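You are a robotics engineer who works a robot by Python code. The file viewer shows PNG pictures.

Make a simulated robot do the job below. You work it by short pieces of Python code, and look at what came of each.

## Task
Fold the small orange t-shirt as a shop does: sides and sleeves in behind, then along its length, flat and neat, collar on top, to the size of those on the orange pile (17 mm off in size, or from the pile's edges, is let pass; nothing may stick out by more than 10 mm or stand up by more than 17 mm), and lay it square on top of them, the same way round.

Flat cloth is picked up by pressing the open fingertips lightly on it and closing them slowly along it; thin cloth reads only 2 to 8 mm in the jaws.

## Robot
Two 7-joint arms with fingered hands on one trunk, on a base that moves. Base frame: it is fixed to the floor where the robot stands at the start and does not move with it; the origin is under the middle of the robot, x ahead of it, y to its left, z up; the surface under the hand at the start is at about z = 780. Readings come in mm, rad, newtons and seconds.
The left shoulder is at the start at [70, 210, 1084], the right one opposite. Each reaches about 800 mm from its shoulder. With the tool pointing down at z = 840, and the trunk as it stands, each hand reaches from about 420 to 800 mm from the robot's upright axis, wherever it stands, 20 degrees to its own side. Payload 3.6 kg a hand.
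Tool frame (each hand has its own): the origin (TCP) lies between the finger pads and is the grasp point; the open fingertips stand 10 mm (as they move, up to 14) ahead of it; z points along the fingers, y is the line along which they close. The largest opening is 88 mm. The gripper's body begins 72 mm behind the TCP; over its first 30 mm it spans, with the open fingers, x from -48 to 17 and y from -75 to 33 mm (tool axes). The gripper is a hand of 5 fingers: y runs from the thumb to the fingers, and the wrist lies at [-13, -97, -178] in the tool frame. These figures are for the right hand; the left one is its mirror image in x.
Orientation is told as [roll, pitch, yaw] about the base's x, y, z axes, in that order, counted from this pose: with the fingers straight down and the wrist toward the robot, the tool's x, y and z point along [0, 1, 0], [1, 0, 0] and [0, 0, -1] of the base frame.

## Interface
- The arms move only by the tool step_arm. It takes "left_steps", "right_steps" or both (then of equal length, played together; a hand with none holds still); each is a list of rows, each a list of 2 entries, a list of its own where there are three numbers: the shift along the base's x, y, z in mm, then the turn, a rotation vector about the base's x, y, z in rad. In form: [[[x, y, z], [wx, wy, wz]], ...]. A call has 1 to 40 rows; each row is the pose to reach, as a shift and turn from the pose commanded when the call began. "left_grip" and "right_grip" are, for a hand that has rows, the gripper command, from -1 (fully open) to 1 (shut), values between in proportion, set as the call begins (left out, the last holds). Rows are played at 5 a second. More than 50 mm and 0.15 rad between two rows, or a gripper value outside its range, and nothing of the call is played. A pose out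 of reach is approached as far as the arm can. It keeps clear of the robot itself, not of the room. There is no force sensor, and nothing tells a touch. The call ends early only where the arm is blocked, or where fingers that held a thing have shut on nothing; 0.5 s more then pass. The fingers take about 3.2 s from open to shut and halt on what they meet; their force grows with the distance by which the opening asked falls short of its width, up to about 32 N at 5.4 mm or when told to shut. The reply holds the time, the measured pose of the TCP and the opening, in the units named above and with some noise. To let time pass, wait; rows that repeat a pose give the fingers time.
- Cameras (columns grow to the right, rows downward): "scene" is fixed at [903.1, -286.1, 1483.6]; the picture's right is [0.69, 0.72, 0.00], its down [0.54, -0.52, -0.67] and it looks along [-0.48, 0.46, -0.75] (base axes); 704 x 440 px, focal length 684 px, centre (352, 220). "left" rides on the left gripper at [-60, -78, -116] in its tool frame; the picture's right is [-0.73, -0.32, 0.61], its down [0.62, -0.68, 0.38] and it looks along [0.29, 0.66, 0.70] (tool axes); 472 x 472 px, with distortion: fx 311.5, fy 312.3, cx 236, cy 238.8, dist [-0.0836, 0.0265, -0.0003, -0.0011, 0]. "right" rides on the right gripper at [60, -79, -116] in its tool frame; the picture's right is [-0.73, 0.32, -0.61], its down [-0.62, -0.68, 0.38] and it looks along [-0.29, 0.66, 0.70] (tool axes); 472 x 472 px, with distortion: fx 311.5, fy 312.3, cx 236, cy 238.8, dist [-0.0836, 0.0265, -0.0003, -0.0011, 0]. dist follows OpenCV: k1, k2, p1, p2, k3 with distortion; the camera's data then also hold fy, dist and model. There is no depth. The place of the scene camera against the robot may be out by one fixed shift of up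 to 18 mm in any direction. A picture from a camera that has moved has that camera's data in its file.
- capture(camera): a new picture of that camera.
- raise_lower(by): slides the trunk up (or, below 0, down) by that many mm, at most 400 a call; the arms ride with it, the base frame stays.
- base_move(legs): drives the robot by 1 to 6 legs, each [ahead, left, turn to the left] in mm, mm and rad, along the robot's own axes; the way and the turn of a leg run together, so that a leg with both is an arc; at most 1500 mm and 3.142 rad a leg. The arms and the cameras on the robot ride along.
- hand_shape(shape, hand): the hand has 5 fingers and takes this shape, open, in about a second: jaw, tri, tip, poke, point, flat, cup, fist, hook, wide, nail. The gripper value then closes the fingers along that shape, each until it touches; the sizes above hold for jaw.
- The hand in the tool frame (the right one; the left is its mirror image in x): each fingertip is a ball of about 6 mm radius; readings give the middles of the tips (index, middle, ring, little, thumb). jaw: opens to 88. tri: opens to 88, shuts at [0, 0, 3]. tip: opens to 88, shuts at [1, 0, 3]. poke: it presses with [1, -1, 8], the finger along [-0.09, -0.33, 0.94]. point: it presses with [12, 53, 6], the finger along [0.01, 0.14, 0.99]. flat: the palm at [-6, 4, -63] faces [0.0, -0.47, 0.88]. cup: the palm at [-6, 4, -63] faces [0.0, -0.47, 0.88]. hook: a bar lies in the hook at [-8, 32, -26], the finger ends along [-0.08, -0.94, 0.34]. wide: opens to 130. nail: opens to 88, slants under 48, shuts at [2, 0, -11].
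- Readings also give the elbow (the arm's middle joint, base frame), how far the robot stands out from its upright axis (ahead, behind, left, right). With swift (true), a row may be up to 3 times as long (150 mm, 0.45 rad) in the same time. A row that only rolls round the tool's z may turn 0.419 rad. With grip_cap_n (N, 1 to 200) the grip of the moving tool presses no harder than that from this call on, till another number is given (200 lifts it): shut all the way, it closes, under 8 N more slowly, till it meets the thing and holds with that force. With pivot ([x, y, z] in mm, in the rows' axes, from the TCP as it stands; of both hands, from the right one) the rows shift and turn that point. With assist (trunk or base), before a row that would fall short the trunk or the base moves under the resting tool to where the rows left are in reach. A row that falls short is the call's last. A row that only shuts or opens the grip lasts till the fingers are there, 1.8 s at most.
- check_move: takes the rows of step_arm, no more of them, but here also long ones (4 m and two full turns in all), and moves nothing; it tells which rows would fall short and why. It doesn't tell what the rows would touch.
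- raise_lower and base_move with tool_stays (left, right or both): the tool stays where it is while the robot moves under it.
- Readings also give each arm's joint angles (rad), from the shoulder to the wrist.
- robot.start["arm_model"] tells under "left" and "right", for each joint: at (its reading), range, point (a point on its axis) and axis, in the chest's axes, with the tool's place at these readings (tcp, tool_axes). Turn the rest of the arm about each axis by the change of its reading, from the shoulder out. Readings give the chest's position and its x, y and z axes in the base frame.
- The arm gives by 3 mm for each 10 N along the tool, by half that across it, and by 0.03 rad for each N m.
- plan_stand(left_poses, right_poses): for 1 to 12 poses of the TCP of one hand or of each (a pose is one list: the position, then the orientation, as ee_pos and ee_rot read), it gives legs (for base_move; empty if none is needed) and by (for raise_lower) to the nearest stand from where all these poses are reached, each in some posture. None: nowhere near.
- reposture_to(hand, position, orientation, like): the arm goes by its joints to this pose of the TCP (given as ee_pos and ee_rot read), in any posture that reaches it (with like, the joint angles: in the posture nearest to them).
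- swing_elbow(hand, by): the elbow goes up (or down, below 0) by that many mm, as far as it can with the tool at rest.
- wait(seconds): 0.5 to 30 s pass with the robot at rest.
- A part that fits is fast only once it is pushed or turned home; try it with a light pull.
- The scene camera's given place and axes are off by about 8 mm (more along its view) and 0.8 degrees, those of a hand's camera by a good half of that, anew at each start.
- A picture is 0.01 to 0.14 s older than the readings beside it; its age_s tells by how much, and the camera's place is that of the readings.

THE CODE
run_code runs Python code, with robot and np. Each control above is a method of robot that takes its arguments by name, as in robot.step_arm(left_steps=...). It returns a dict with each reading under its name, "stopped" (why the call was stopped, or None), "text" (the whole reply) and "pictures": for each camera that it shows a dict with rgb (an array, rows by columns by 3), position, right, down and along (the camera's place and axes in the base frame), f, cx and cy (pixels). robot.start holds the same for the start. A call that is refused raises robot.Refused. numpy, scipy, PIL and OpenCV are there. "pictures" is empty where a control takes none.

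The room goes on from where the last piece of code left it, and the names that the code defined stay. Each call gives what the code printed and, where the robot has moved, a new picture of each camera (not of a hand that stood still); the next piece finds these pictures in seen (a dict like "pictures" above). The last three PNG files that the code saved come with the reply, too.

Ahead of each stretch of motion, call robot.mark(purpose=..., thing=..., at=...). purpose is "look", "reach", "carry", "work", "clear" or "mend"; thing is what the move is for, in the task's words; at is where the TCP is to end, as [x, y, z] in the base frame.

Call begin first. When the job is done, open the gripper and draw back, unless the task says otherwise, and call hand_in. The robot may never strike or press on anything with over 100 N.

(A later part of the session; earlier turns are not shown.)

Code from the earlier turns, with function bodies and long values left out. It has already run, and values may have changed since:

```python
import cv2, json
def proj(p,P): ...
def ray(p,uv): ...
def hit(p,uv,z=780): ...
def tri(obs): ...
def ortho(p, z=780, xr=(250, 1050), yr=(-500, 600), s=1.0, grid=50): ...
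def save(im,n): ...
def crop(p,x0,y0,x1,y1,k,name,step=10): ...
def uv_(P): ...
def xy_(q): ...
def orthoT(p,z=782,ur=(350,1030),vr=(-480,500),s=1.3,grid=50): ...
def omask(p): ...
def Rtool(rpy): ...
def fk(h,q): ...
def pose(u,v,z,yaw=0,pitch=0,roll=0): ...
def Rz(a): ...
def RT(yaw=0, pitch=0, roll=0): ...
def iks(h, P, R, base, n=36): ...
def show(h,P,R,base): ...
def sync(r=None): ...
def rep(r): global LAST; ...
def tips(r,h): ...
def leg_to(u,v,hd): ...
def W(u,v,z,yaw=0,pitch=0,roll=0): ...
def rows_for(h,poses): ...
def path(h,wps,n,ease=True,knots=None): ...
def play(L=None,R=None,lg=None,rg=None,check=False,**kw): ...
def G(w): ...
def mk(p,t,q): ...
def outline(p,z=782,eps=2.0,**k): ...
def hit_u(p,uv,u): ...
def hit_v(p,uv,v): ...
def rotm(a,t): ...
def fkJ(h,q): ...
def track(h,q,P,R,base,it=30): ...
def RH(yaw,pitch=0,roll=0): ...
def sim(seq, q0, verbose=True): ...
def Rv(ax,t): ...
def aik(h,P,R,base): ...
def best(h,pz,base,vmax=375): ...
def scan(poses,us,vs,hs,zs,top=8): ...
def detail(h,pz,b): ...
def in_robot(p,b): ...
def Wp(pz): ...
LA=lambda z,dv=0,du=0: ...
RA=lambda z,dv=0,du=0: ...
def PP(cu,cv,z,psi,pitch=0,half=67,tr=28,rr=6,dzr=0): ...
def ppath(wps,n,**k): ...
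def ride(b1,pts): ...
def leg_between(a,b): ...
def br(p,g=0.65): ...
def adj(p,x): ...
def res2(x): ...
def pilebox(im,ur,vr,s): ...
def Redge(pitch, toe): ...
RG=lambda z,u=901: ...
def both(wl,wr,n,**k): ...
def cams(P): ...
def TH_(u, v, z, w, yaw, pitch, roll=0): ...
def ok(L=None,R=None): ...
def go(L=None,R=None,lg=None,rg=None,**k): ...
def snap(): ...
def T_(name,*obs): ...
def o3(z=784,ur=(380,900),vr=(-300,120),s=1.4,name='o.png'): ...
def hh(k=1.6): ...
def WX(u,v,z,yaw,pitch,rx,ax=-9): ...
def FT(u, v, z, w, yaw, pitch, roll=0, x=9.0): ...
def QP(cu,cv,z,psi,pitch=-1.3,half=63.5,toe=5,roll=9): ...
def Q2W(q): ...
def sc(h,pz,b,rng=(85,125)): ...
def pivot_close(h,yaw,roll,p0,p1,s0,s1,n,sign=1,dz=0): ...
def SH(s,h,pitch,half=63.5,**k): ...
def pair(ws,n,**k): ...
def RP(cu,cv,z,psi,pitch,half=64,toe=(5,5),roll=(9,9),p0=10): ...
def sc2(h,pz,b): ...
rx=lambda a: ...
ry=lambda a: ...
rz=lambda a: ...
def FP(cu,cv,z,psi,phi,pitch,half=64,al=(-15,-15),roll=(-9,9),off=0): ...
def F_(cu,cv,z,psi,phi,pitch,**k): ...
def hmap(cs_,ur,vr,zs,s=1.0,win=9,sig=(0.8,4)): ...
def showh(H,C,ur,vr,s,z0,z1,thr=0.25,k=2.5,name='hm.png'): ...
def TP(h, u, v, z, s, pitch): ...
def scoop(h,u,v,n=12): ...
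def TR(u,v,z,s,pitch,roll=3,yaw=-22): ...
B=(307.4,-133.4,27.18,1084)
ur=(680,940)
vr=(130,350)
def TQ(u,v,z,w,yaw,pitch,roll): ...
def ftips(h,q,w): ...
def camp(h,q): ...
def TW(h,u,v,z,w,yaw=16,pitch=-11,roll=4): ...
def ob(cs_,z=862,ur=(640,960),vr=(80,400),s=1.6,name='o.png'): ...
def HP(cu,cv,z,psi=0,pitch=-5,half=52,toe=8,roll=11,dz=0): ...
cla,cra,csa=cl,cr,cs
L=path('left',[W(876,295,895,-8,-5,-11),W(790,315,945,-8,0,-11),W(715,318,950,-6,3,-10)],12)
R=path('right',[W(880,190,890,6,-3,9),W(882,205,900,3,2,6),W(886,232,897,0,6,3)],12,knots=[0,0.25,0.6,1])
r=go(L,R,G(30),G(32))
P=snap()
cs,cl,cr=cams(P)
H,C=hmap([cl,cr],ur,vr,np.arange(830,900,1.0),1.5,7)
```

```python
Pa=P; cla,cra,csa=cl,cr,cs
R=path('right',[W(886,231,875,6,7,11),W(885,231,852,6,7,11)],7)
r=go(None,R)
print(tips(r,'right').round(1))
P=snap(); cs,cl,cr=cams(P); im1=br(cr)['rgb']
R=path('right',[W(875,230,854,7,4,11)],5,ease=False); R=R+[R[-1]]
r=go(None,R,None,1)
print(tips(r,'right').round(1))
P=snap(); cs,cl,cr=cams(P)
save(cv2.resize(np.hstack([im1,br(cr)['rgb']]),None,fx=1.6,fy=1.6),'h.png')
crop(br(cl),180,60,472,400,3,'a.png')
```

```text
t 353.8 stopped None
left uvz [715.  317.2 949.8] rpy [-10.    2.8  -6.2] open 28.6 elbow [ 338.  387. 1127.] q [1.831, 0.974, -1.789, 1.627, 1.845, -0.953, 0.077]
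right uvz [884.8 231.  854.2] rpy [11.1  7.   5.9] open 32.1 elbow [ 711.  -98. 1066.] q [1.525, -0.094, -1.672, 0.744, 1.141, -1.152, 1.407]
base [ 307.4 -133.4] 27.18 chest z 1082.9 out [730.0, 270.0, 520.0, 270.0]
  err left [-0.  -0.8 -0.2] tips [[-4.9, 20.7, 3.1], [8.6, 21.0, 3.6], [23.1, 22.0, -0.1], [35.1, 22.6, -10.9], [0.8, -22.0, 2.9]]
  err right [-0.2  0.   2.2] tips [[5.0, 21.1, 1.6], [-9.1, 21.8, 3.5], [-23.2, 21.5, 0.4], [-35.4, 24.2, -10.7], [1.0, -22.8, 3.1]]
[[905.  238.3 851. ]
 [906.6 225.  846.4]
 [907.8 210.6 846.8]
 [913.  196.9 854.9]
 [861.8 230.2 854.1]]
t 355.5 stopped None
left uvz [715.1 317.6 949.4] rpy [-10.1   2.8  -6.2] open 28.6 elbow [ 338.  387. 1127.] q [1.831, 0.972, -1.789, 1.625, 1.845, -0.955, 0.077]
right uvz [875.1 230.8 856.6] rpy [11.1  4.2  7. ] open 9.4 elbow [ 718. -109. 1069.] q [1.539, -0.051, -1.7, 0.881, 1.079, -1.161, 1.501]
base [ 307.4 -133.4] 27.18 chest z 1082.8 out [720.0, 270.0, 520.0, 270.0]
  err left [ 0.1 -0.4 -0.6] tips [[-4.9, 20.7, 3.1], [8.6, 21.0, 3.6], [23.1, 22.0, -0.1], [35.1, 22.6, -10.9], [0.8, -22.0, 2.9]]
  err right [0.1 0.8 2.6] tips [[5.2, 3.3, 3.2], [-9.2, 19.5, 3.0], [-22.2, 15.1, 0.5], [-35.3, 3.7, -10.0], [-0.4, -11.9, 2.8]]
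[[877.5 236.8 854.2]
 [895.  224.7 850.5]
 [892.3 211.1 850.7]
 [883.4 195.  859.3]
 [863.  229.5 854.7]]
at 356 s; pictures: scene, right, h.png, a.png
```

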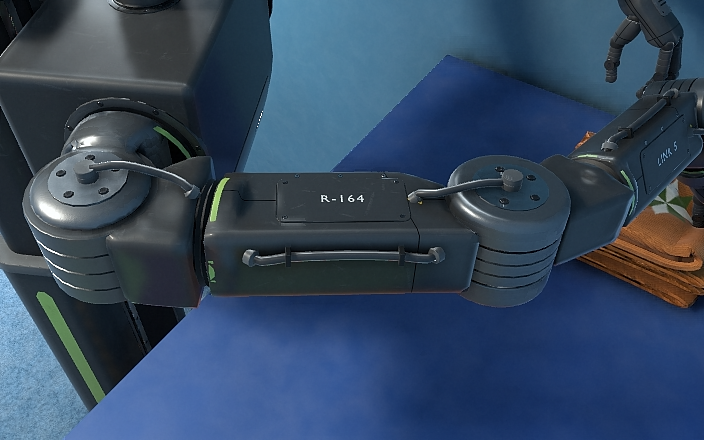

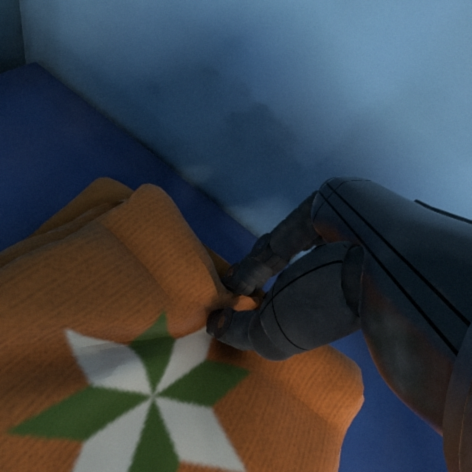

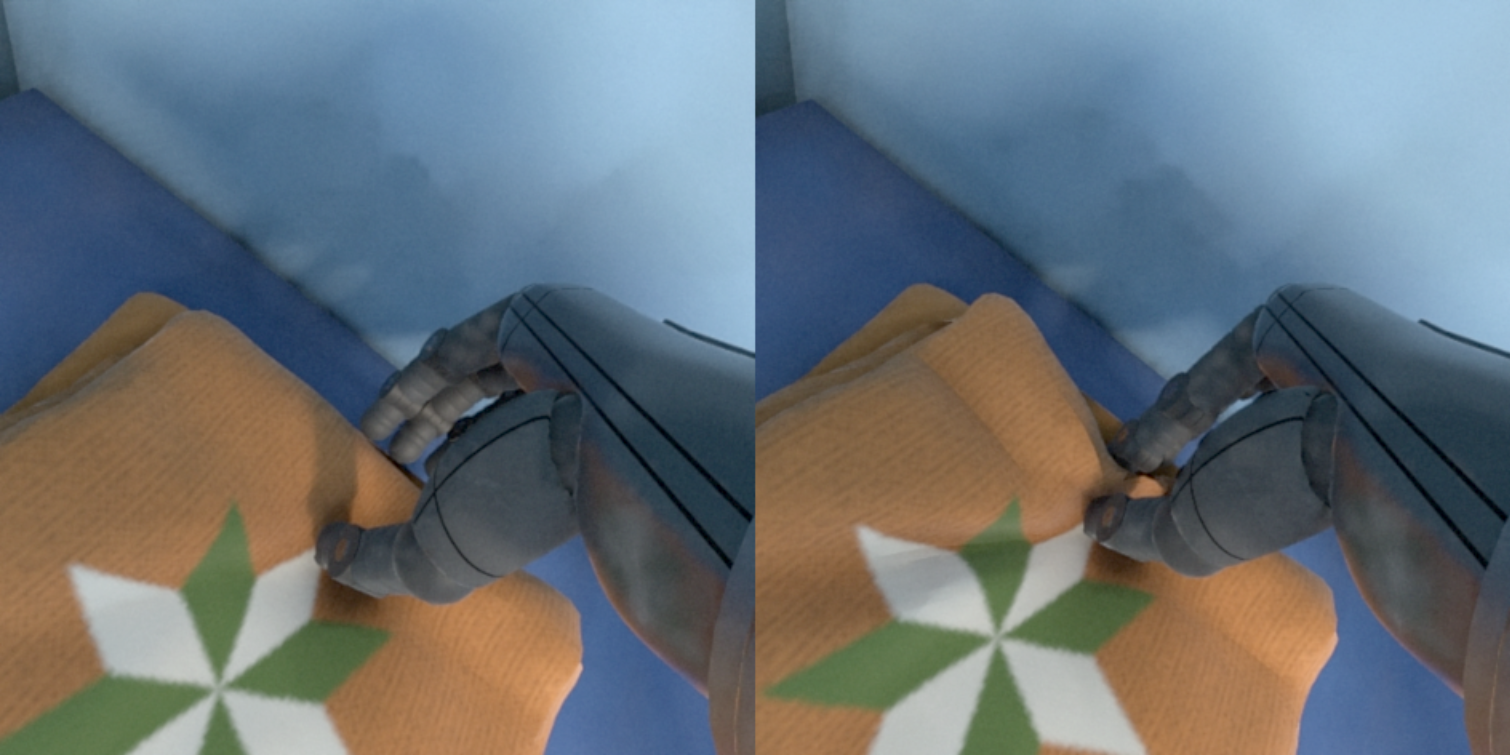

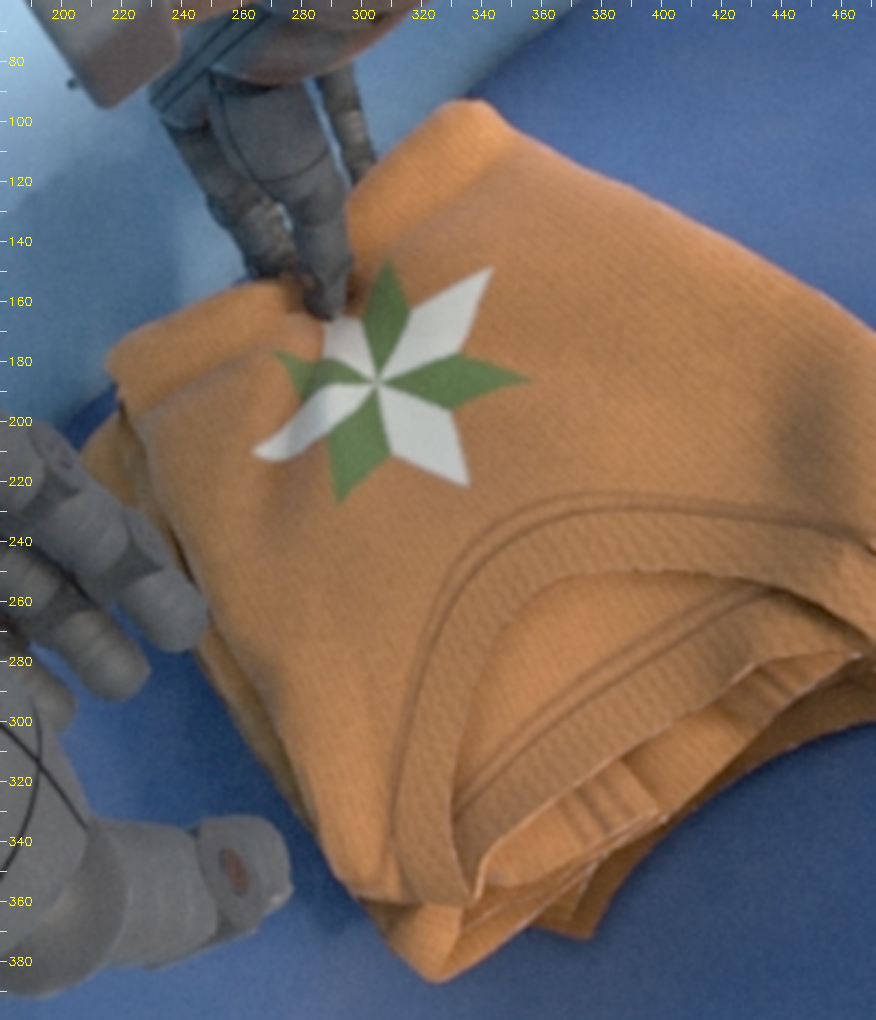

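```python
mk('work','small orange t-shirt',(891,239,865))
R=path('right',[W(876,231,865,7,2,11),W(889,238,866,9,-2,11)],8)
r=go(None,R)
print(tips(r,'right').round(1))
P=snap(); cs,cl,cr=cams(P); hh()
ob([cla,cl,cr],z=856)
save(np.hstack([cv2.resize(br(c)['rgb'][130:330,530:704],None,fx=4.5,fy=4.5,interpolation=cv2.INTER_CUBIC) for c in (csa,cs)]),'c.png')
```

```text
t 357.6 stopped None
left uvz [715.5 317.8 949.3] rpy [-10.1   2.8  -6.2] open 28.6 elbow [ 337.  387. 1128.] q [1.831, 0.974, -1.789, 1.628, 1.843, -0.953, 0.079]
right uvz [889.5 238.  865.3] rpy [10.8 -2.1  9. ] open 0.3 elbow [ 718. -107. 1067.] q [1.525, -0.054, -1.676, 0.883, 0.944, -1.136, 1.499]
base [ 307.4 -133.4] 27.18 chest z 1083.6 out [730.0, 270.0, 520.0, 270.0]
  err left [ 0.5 -0.2 -0.7] tips [[-4.9, 20.7, 3.1], [8.6, 21.0, 3.6], [23.1, 22.0, -0.1], [35.1, 22.6, -10.9], [0.8, -22.0, 2.9]]
  err right [ 0.5 -0.  -0.7] tips [[6.7, 1.0, 2.9], [-9.3, 14.6, 3.5], [-22.8, 8.3, -0.1], [-35.8, 2.8, -10.2], [-5.9, 3.0, -2.7]]
[[889.4 245.2 863.7]
 [905.4 231.9 860.7]
 [901.4 217.2 861.4]
 [898.  201.8 868.7]
 [893.4 232.2 867. ]]
at 358 s; pictures: scene, right, h.png, o.png, c.png
```

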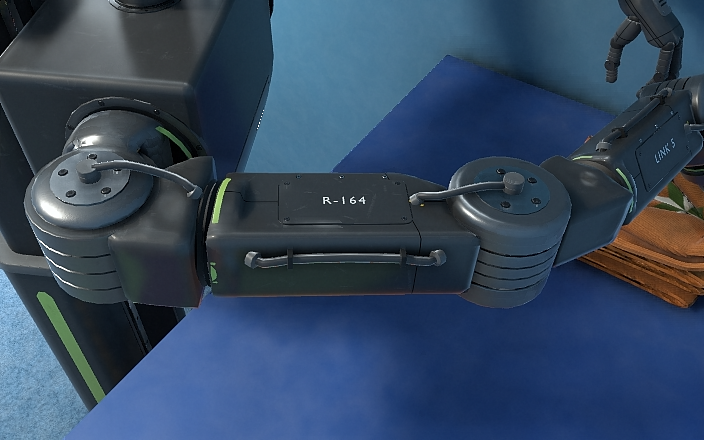

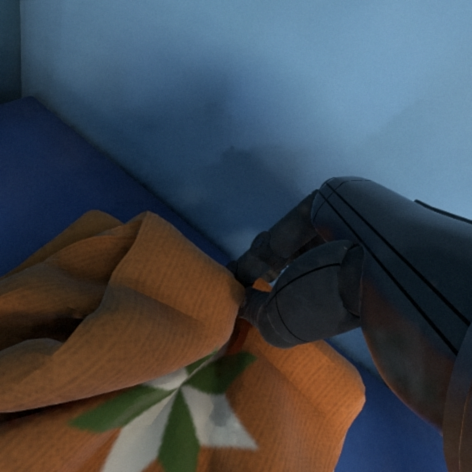

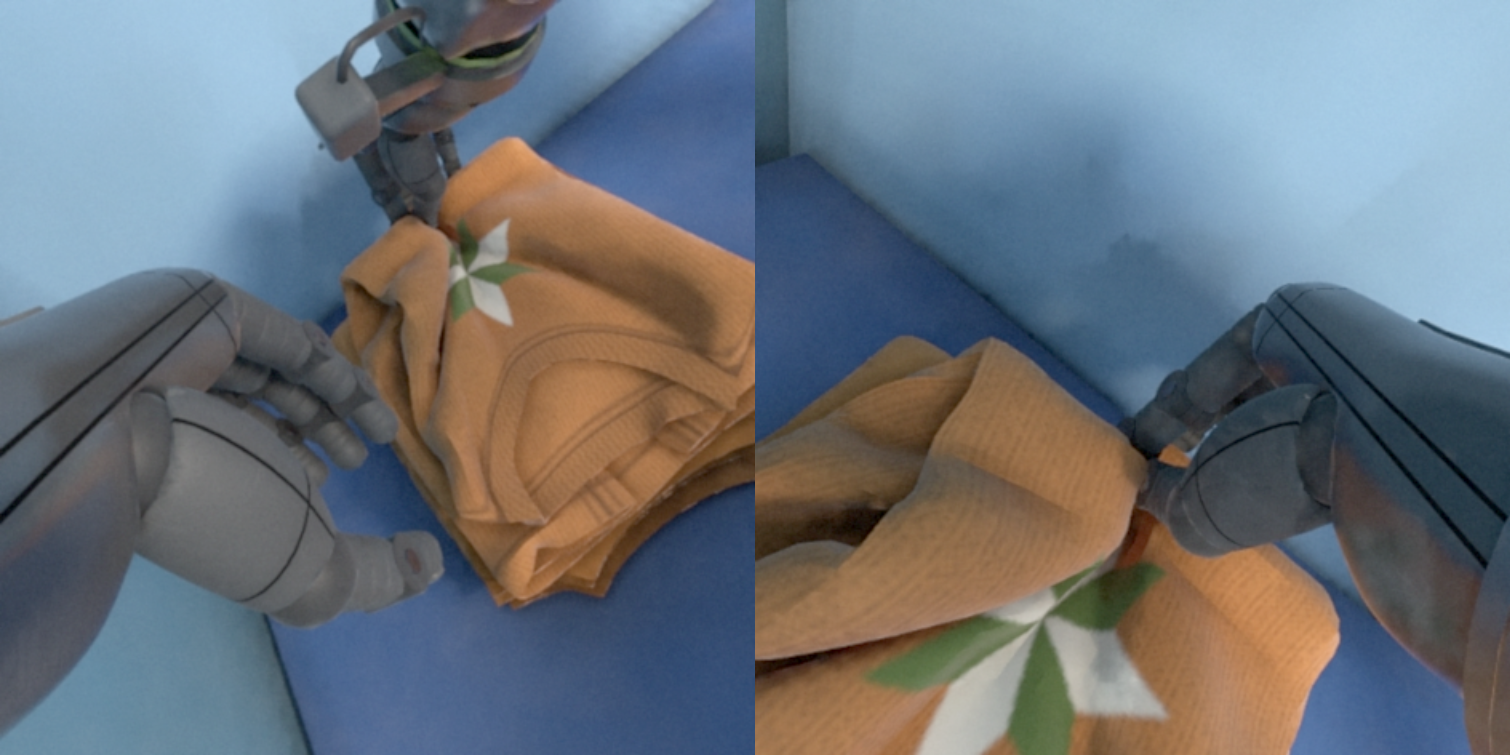

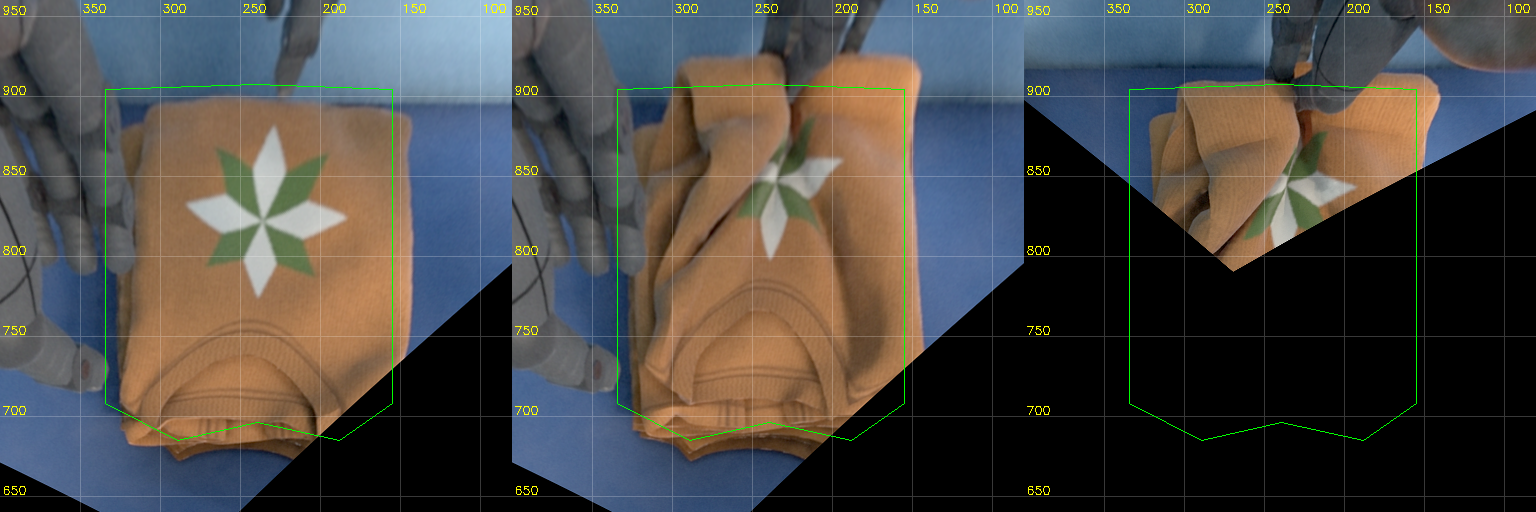

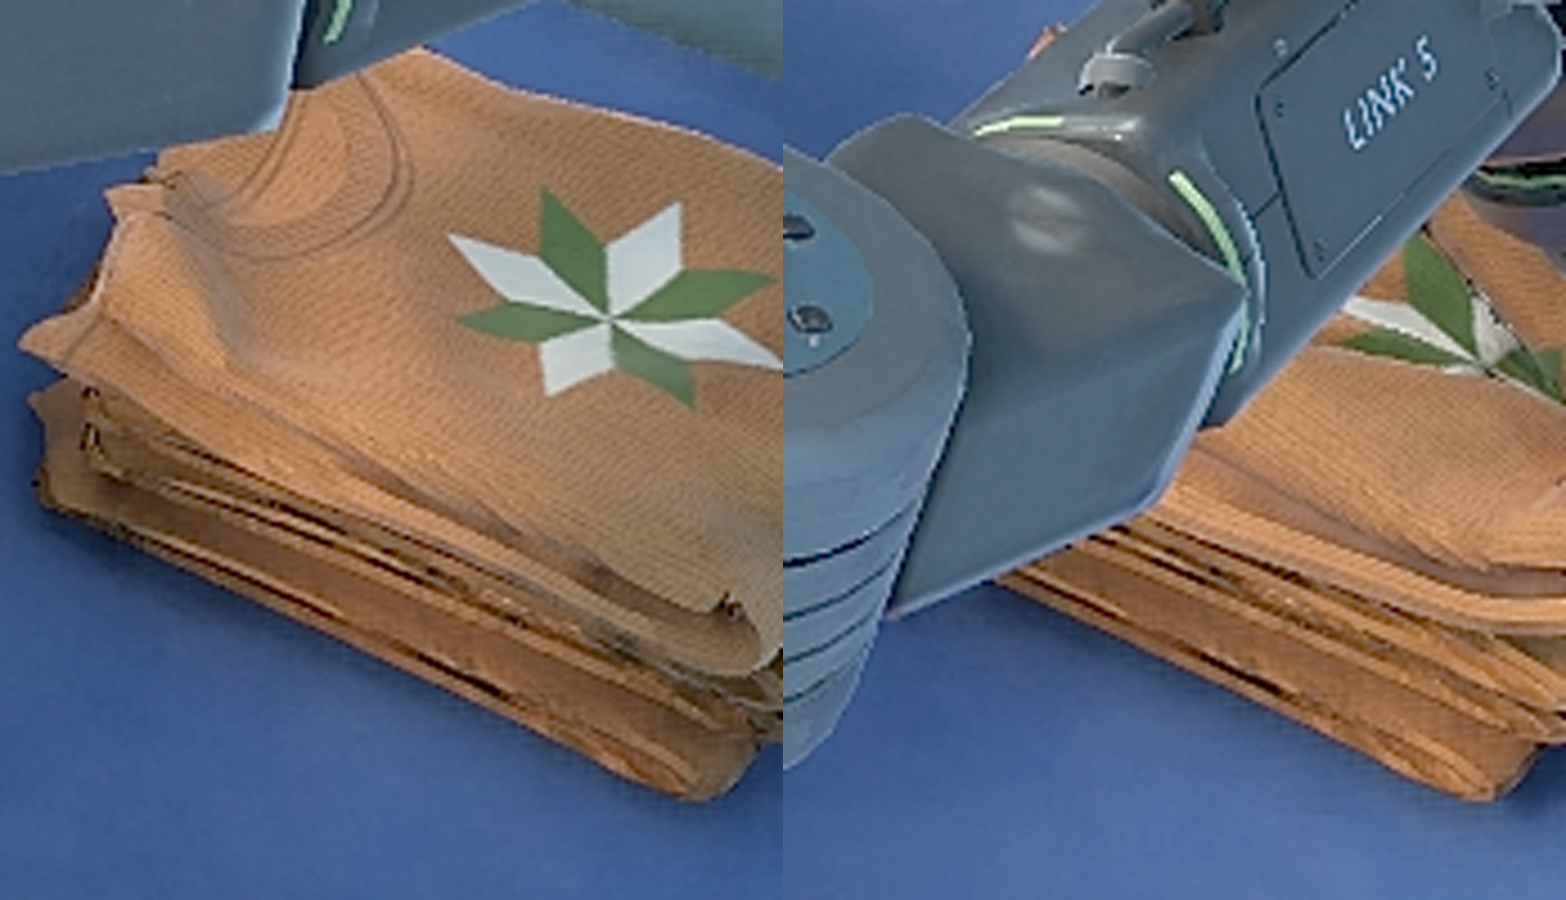

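```python
crop(br(cl),180,60,472,400,3,'a.png'); crop(br(cr),0,170,400,472,2.6,'b.png')
H,C=hmap([cl,cr],ur,vr,np.arange(830,910,1.0),1.5,7); showh(H,C,ur,vr,1.5,835,905)
T_('far L top',(cl,(214,172)),(cr,(148,212)))
T_('far R',(cl,(322,86)),(cr,(362,385)))
T_('star',(cl,(294,171)),(cr,(180,386)))
for z in (848,856): print(z,uv_(hit(cl,np.array([[320,372.],[388,305],[432,287],[338,328],[288,320]]),z)).round(0).tolist())
```

```text
far L top [882.6 293.  885. ] [[-0.8, 0.0], [0.3, 1.7]]
far R [895.1 156.3 871. ] [[-0.1, 0.7], [1.3, -0.1]]
star [844.5 234.8 855.8] [[-0.9, 0.9], [2.0, 1.6]]
848 [[693.0, 319.0, 848.0], [702.0, 255.0, 848.0], [694.0, 225.0, 848.0], [710.0, 291.0, 848.0], [737.0, 317.0, 848.0]]
856 [[692.0, 317.0, 856.0], [700.0, 256.0, 856.0], [692.0, 228.0, 856.0], [708.0, 291.0, 856.0], [734.0, 316.0, 856.0]]
at 358 s; pictures: a.png, b.png, hm.png
```

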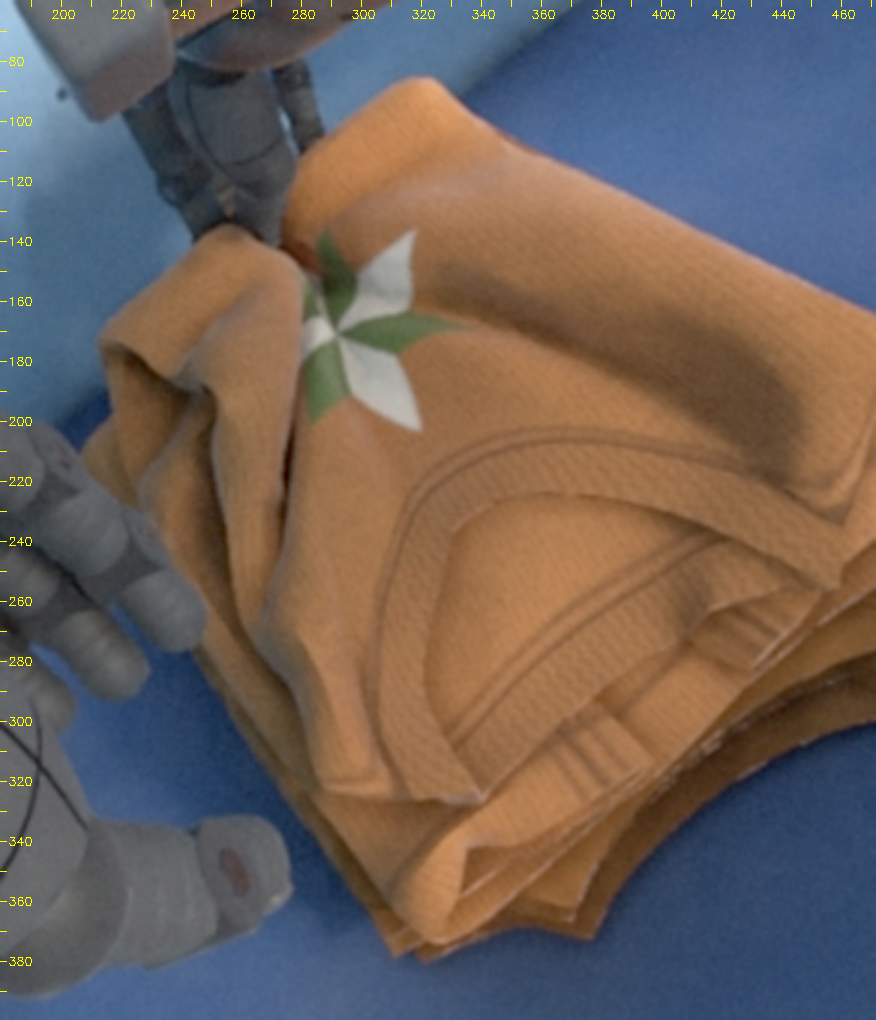

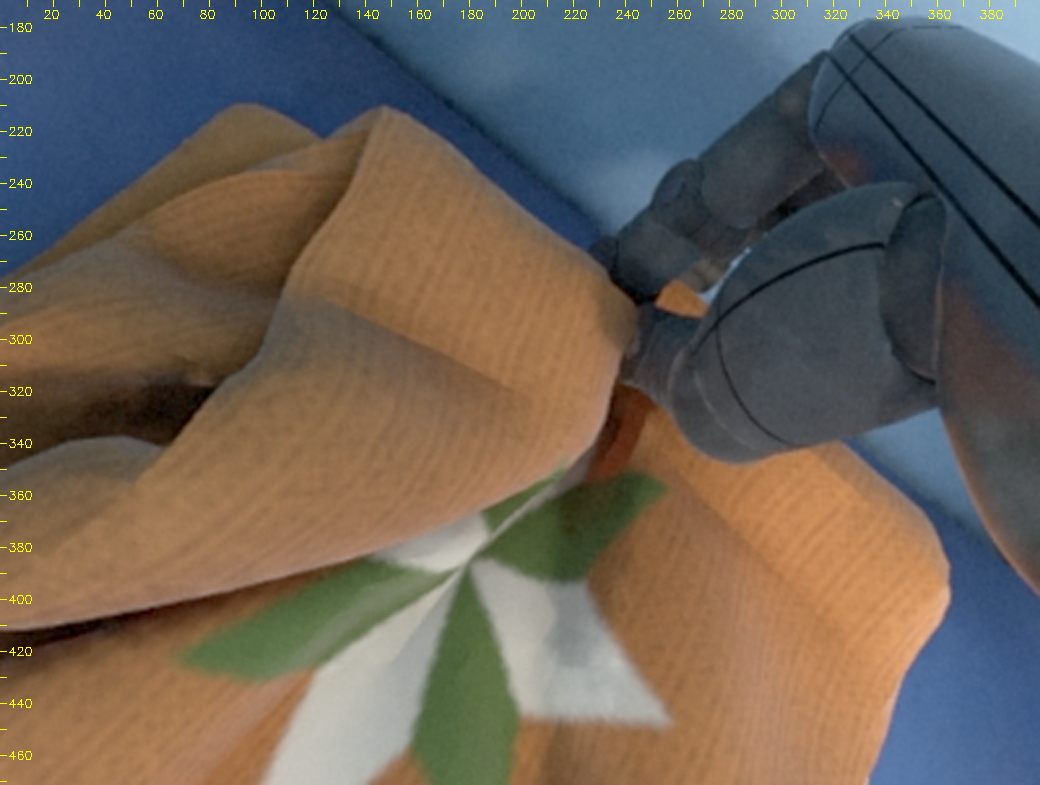

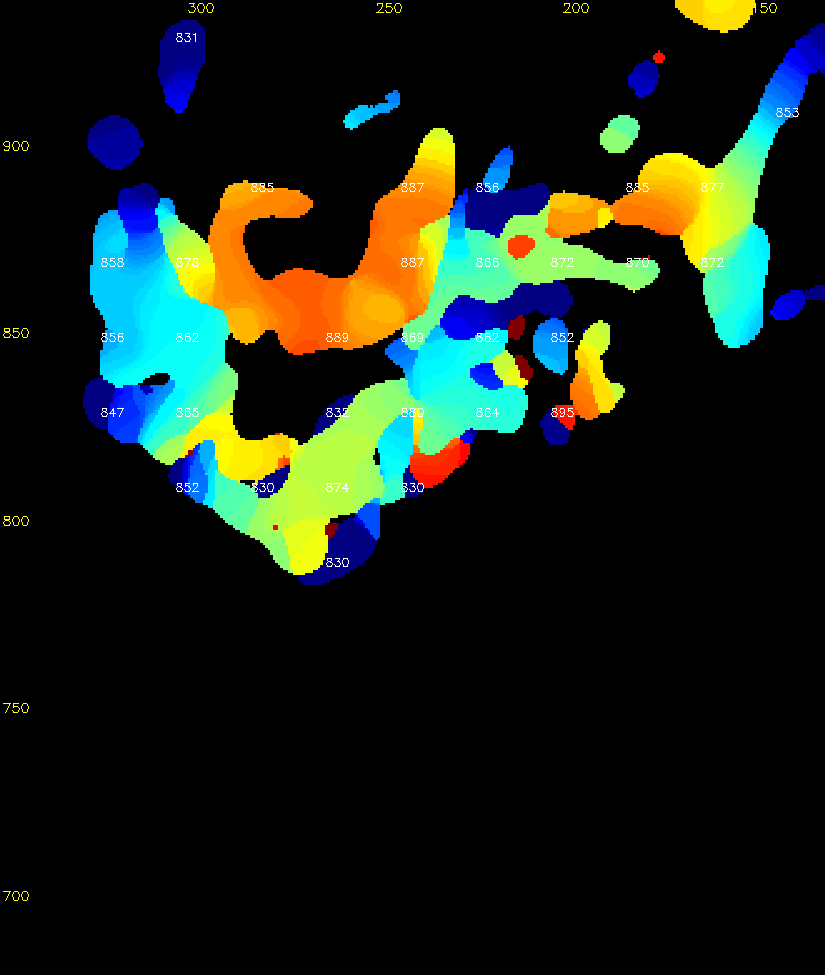

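```python
Pa=P; cla,cra,csa=cl,cr,cs
mk('work','small orange t-shirt',(901,241,865))
R=path('right',[W(901,241,865,9,-3,11)],5)
r=go(None,R)
print(tips(r,'right').round(1))
P=snap(); cs,cl,cr=cams(P); hh()
ob([cla,cl,cr],z=852)
```

```text
t 359.2 stopped None
left uvz [715.5 317.7 949.3] rpy [-10.1   2.8  -6.2] open 28.6 elbow [ 337.  387. 1128.] q [1.831, 0.974, -1.789, 1.628, 1.843, -0.953, 0.079]
right uvz [901.4 241.6 864.3] rpy [11.2 -2.7  8.9] open 2.0 elbow [ 712. -101. 1064.] q [1.515, -0.082, -1.669, 0.801, 0.944, -1.098, 1.457]
base [ 307.4 -133.4] 27.18 chest z 1083.6 out [740.0, 270.0, 520.0, 270.0]
  err left [ 0.5 -0.3 -0.7] tips [[-4.9, 20.7, 3.1], [8.6, 21.0, 3.6], [23.1, 22.0, -0.1], [35.1, 22.6, -10.9], [0.8, -22.0, 2.9]]
  err right [ 0.4  0.6 -0.7] tips [[6.7, 1.0, 2.9], [-9.3, 14.6, 3.5], [-22.8, 8.3, -0.1], [-35.8, 2.8, -10.2], [-5.9, 3.0, -2.7]]
[[901.3 248.8 862.8]
 [917.3 235.6 859.8]
 [913.2 220.8 860.4]
 [909.7 205.4 867.5]
 [905.2 235.8 865.9]]
at 359 s; pictures: scene, right, h.png, o.png
```

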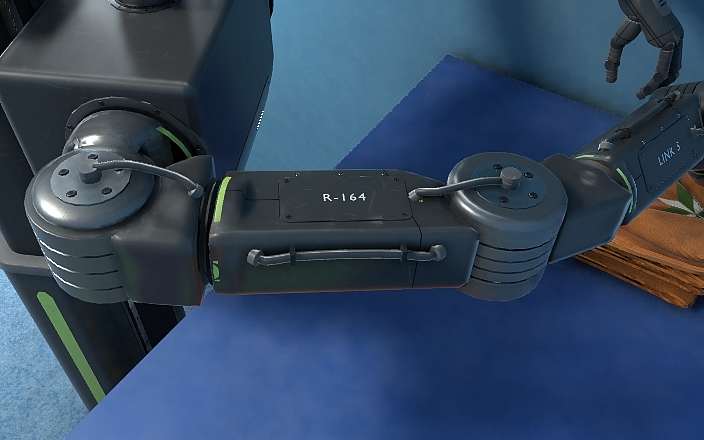

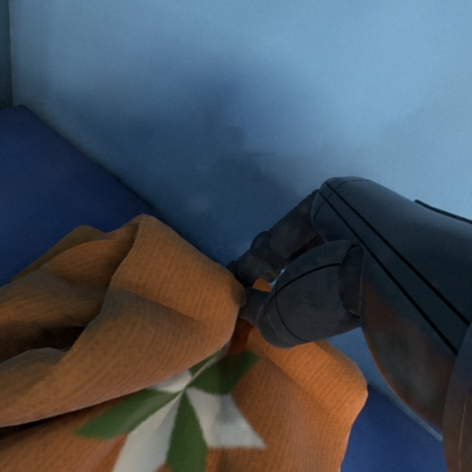

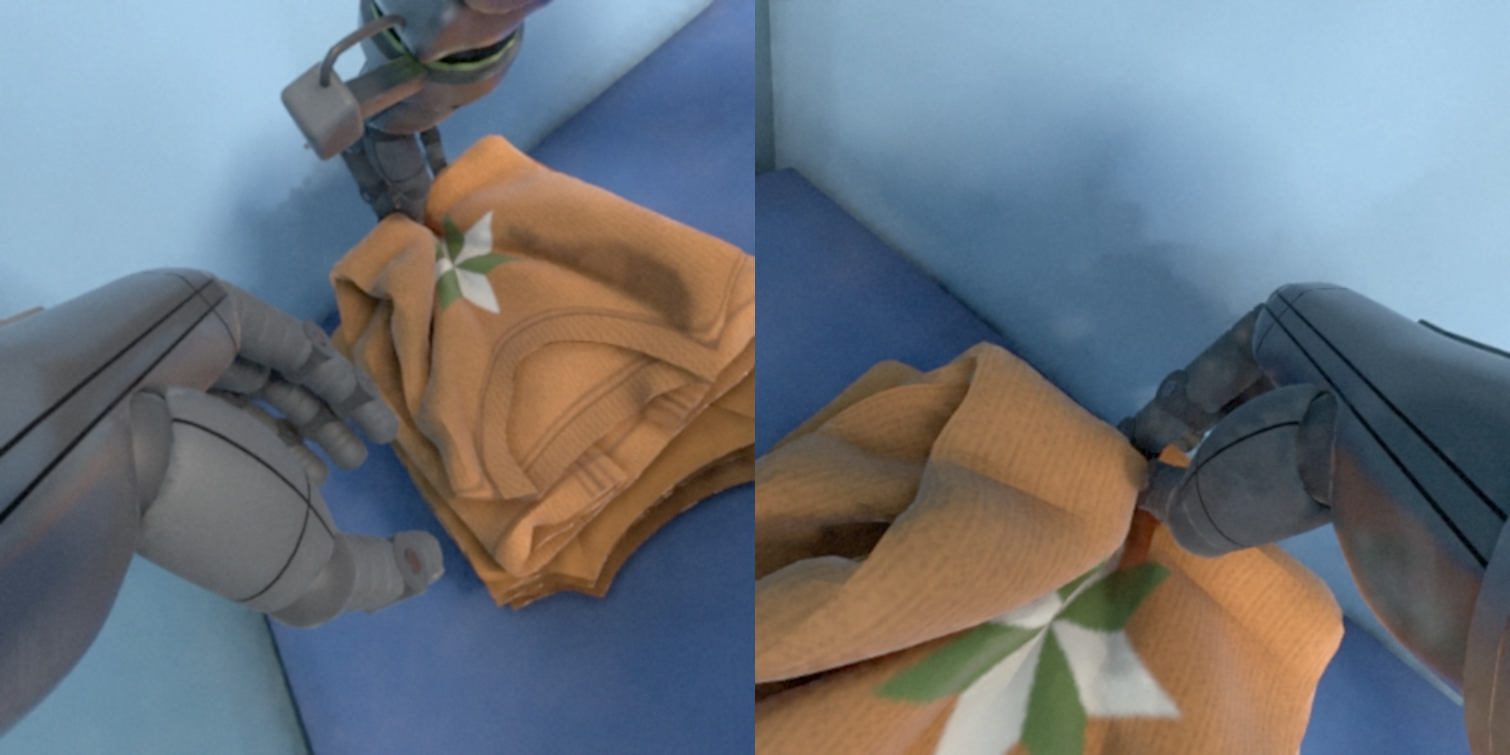

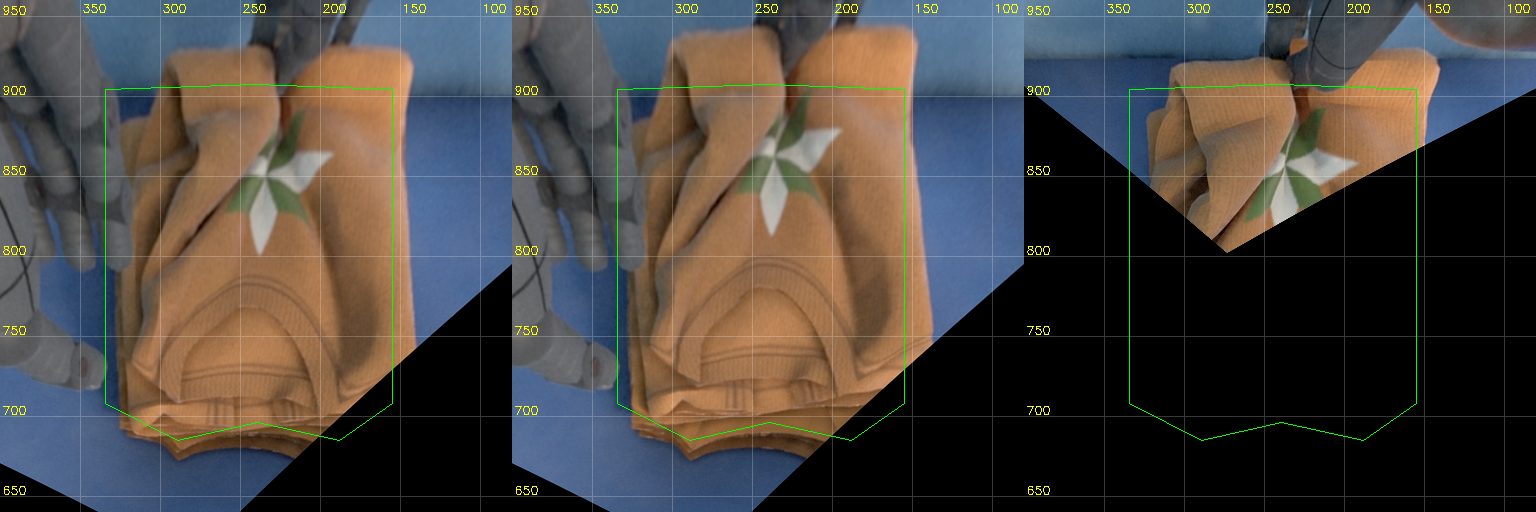

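```python
Pa=P; cla,cra,csa=cl,cr,cs
mk('mend','small orange t-shirt',(881,241,860))
R=path('right',[W(899,241,860,9,-1,11),W(881,241,860,8,2,10)],10,ease=False,knots=[0,0.2,1])
r=go(None,R,None,G(52))
print(tips(r,'right').round(1))
P=snap(); cs,cl,cr=cams(P); hh()
ob([cla,cl,cr],z=858)
```

```text
t 361.8 stopped None
left uvz [715.5 317.7 949.2] rpy [-10.1   2.8  -6.2] open 28.6 elbow [ 337.  387. 1128.] q [1.831, 0.974, -1.789, 1.628, 1.843, -0.953, 0.079]
right uvz [881.4 241.4 859.8] rpy [10.2  2.   8. ] open 51.2 elbow [ 709.  -96. 1063.] q [1.508, -0.099, -1.635, 0.798, 0.997, -1.166, 1.438]
base [ 307.4 -133.4] 27.18 chest z 1083.6 out [730.0, 270.0, 520.0, 270.0]
  err left [ 0.5 -0.3 -0.8] tips [[-4.9, 20.7, 3.1], [8.6, 21.0, 3.6], [23.1, 22.0, -0.1], [35.1, 22.6, -10.9], [0.8, -22.0, 2.9]]
  err right [ 0.4  0.4 -0.2] tips [[4.9, 32.6, 3.8], [-9.0, 32.2, 4.2], [-23.8, 32.1, 0.5], [-36.1, 34.6, -10.0], [-0.9, -31.1, 3.1]]
[[912.8 251.3 855.8]
 [914.2 237.8 852.9]
 [916.2 222.7 854. ]
 [920.9 209.3 862. ]
 [850.5 236.7 857.7]]
at 362 s; pictures: scene, right, h.png, o.png
```

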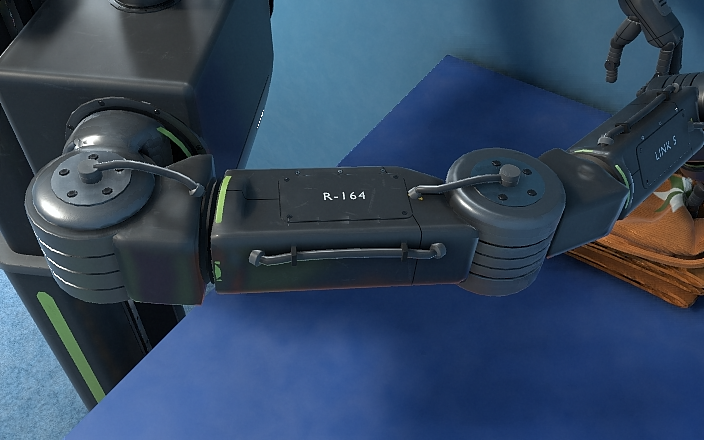

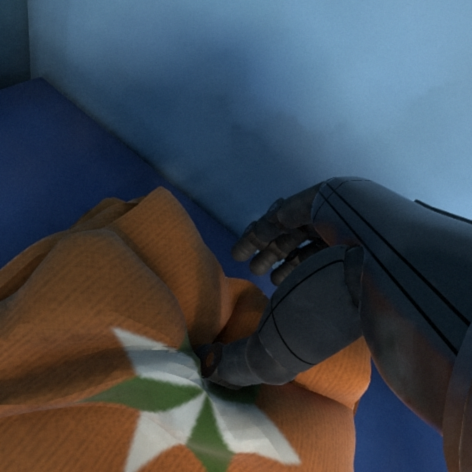

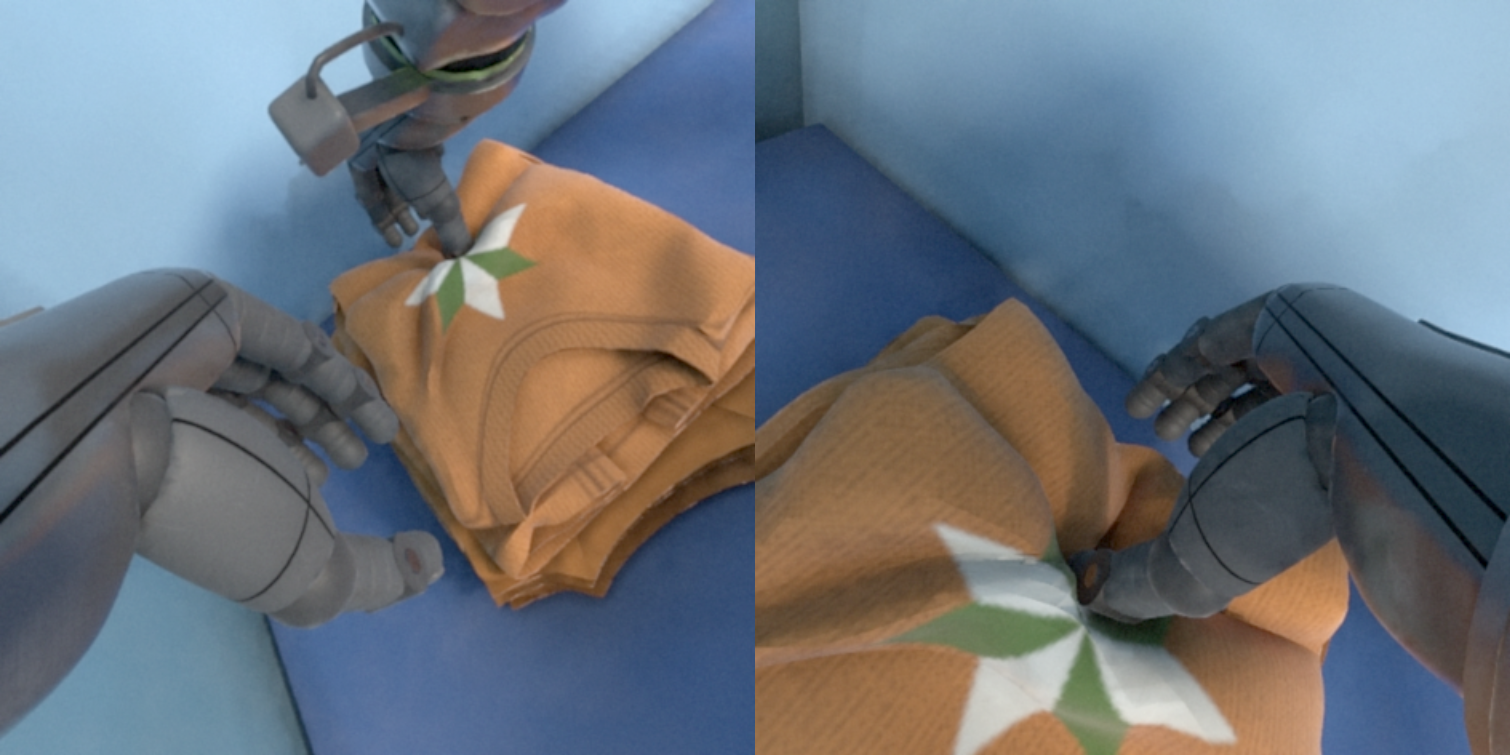

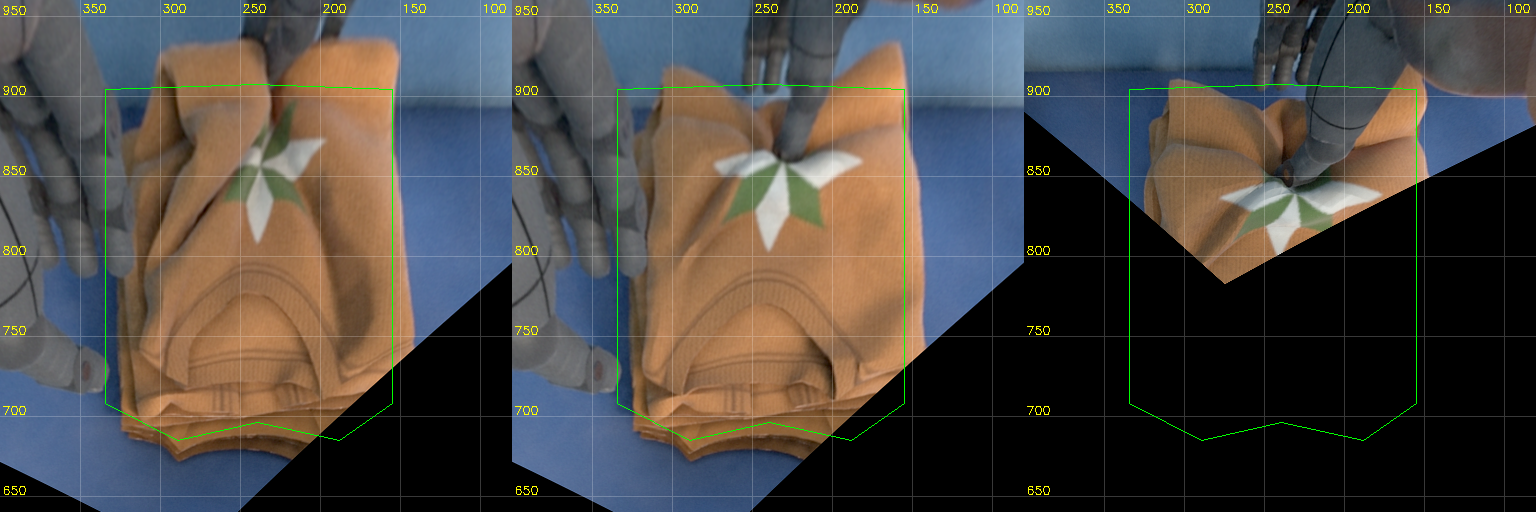

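```python
mk('clear','small orange t-shirt',(835,195,945))
R=path('right',[W(876,240,895,8,2,10),W(835,195,945,8,4,11)],9)
r=go(None,R,None,G(20))
P=snap(); cs,cl,cr=cams(P); hh()
ob([cl,cr,cs],z=864)
H,C=hmap([cl,cr],ur,vr,np.arange(830,910,1.0),1.5,7); showh(H,C,ur,vr,1.5,835,905)
```

```text
t 364.1 stopped None
left uvz [715.5 317.6 949.3] rpy [-10.1   2.8  -6.2] open 28.6 elbow [ 337.  387. 1128.] q [1.829, 0.974, -1.789, 1.628, 1.843, -0.951, 0.077]
right uvz [835.  194.3 944.2] rpy [11.1  3.7  7.9] open 19.6 elbow [ 739. -157. 1150.] q [1.806, 0.122, -1.789, 1.307, 1.251, -1.267, 1.677]
base [ 307.4 -133.4] 27.18 chest z 1084.3 out [660.0, 270.0, 520.0, 290.0]
  err left [ 0.5 -0.4 -0.7] tips [[-4.9, 20.7, 3.1], [8.6, 21.0, 3.6], [23.1, 22.0, -0.1], [35.1, 22.6, -10.9], [0.8, -22.0, 2.9]]
  err right [-0.  -0.7 -0.8] tips [[4.9, 16.2, 3.8], [-9.0, 16.0, 2.5], [-22.8, 16.0, 0.8], [-35.6, 18.3, -9.4], [-0.5, -16.4, 2.2]]
at 364 s; pictures: scene, right, h.png, o.png, hm.png
```

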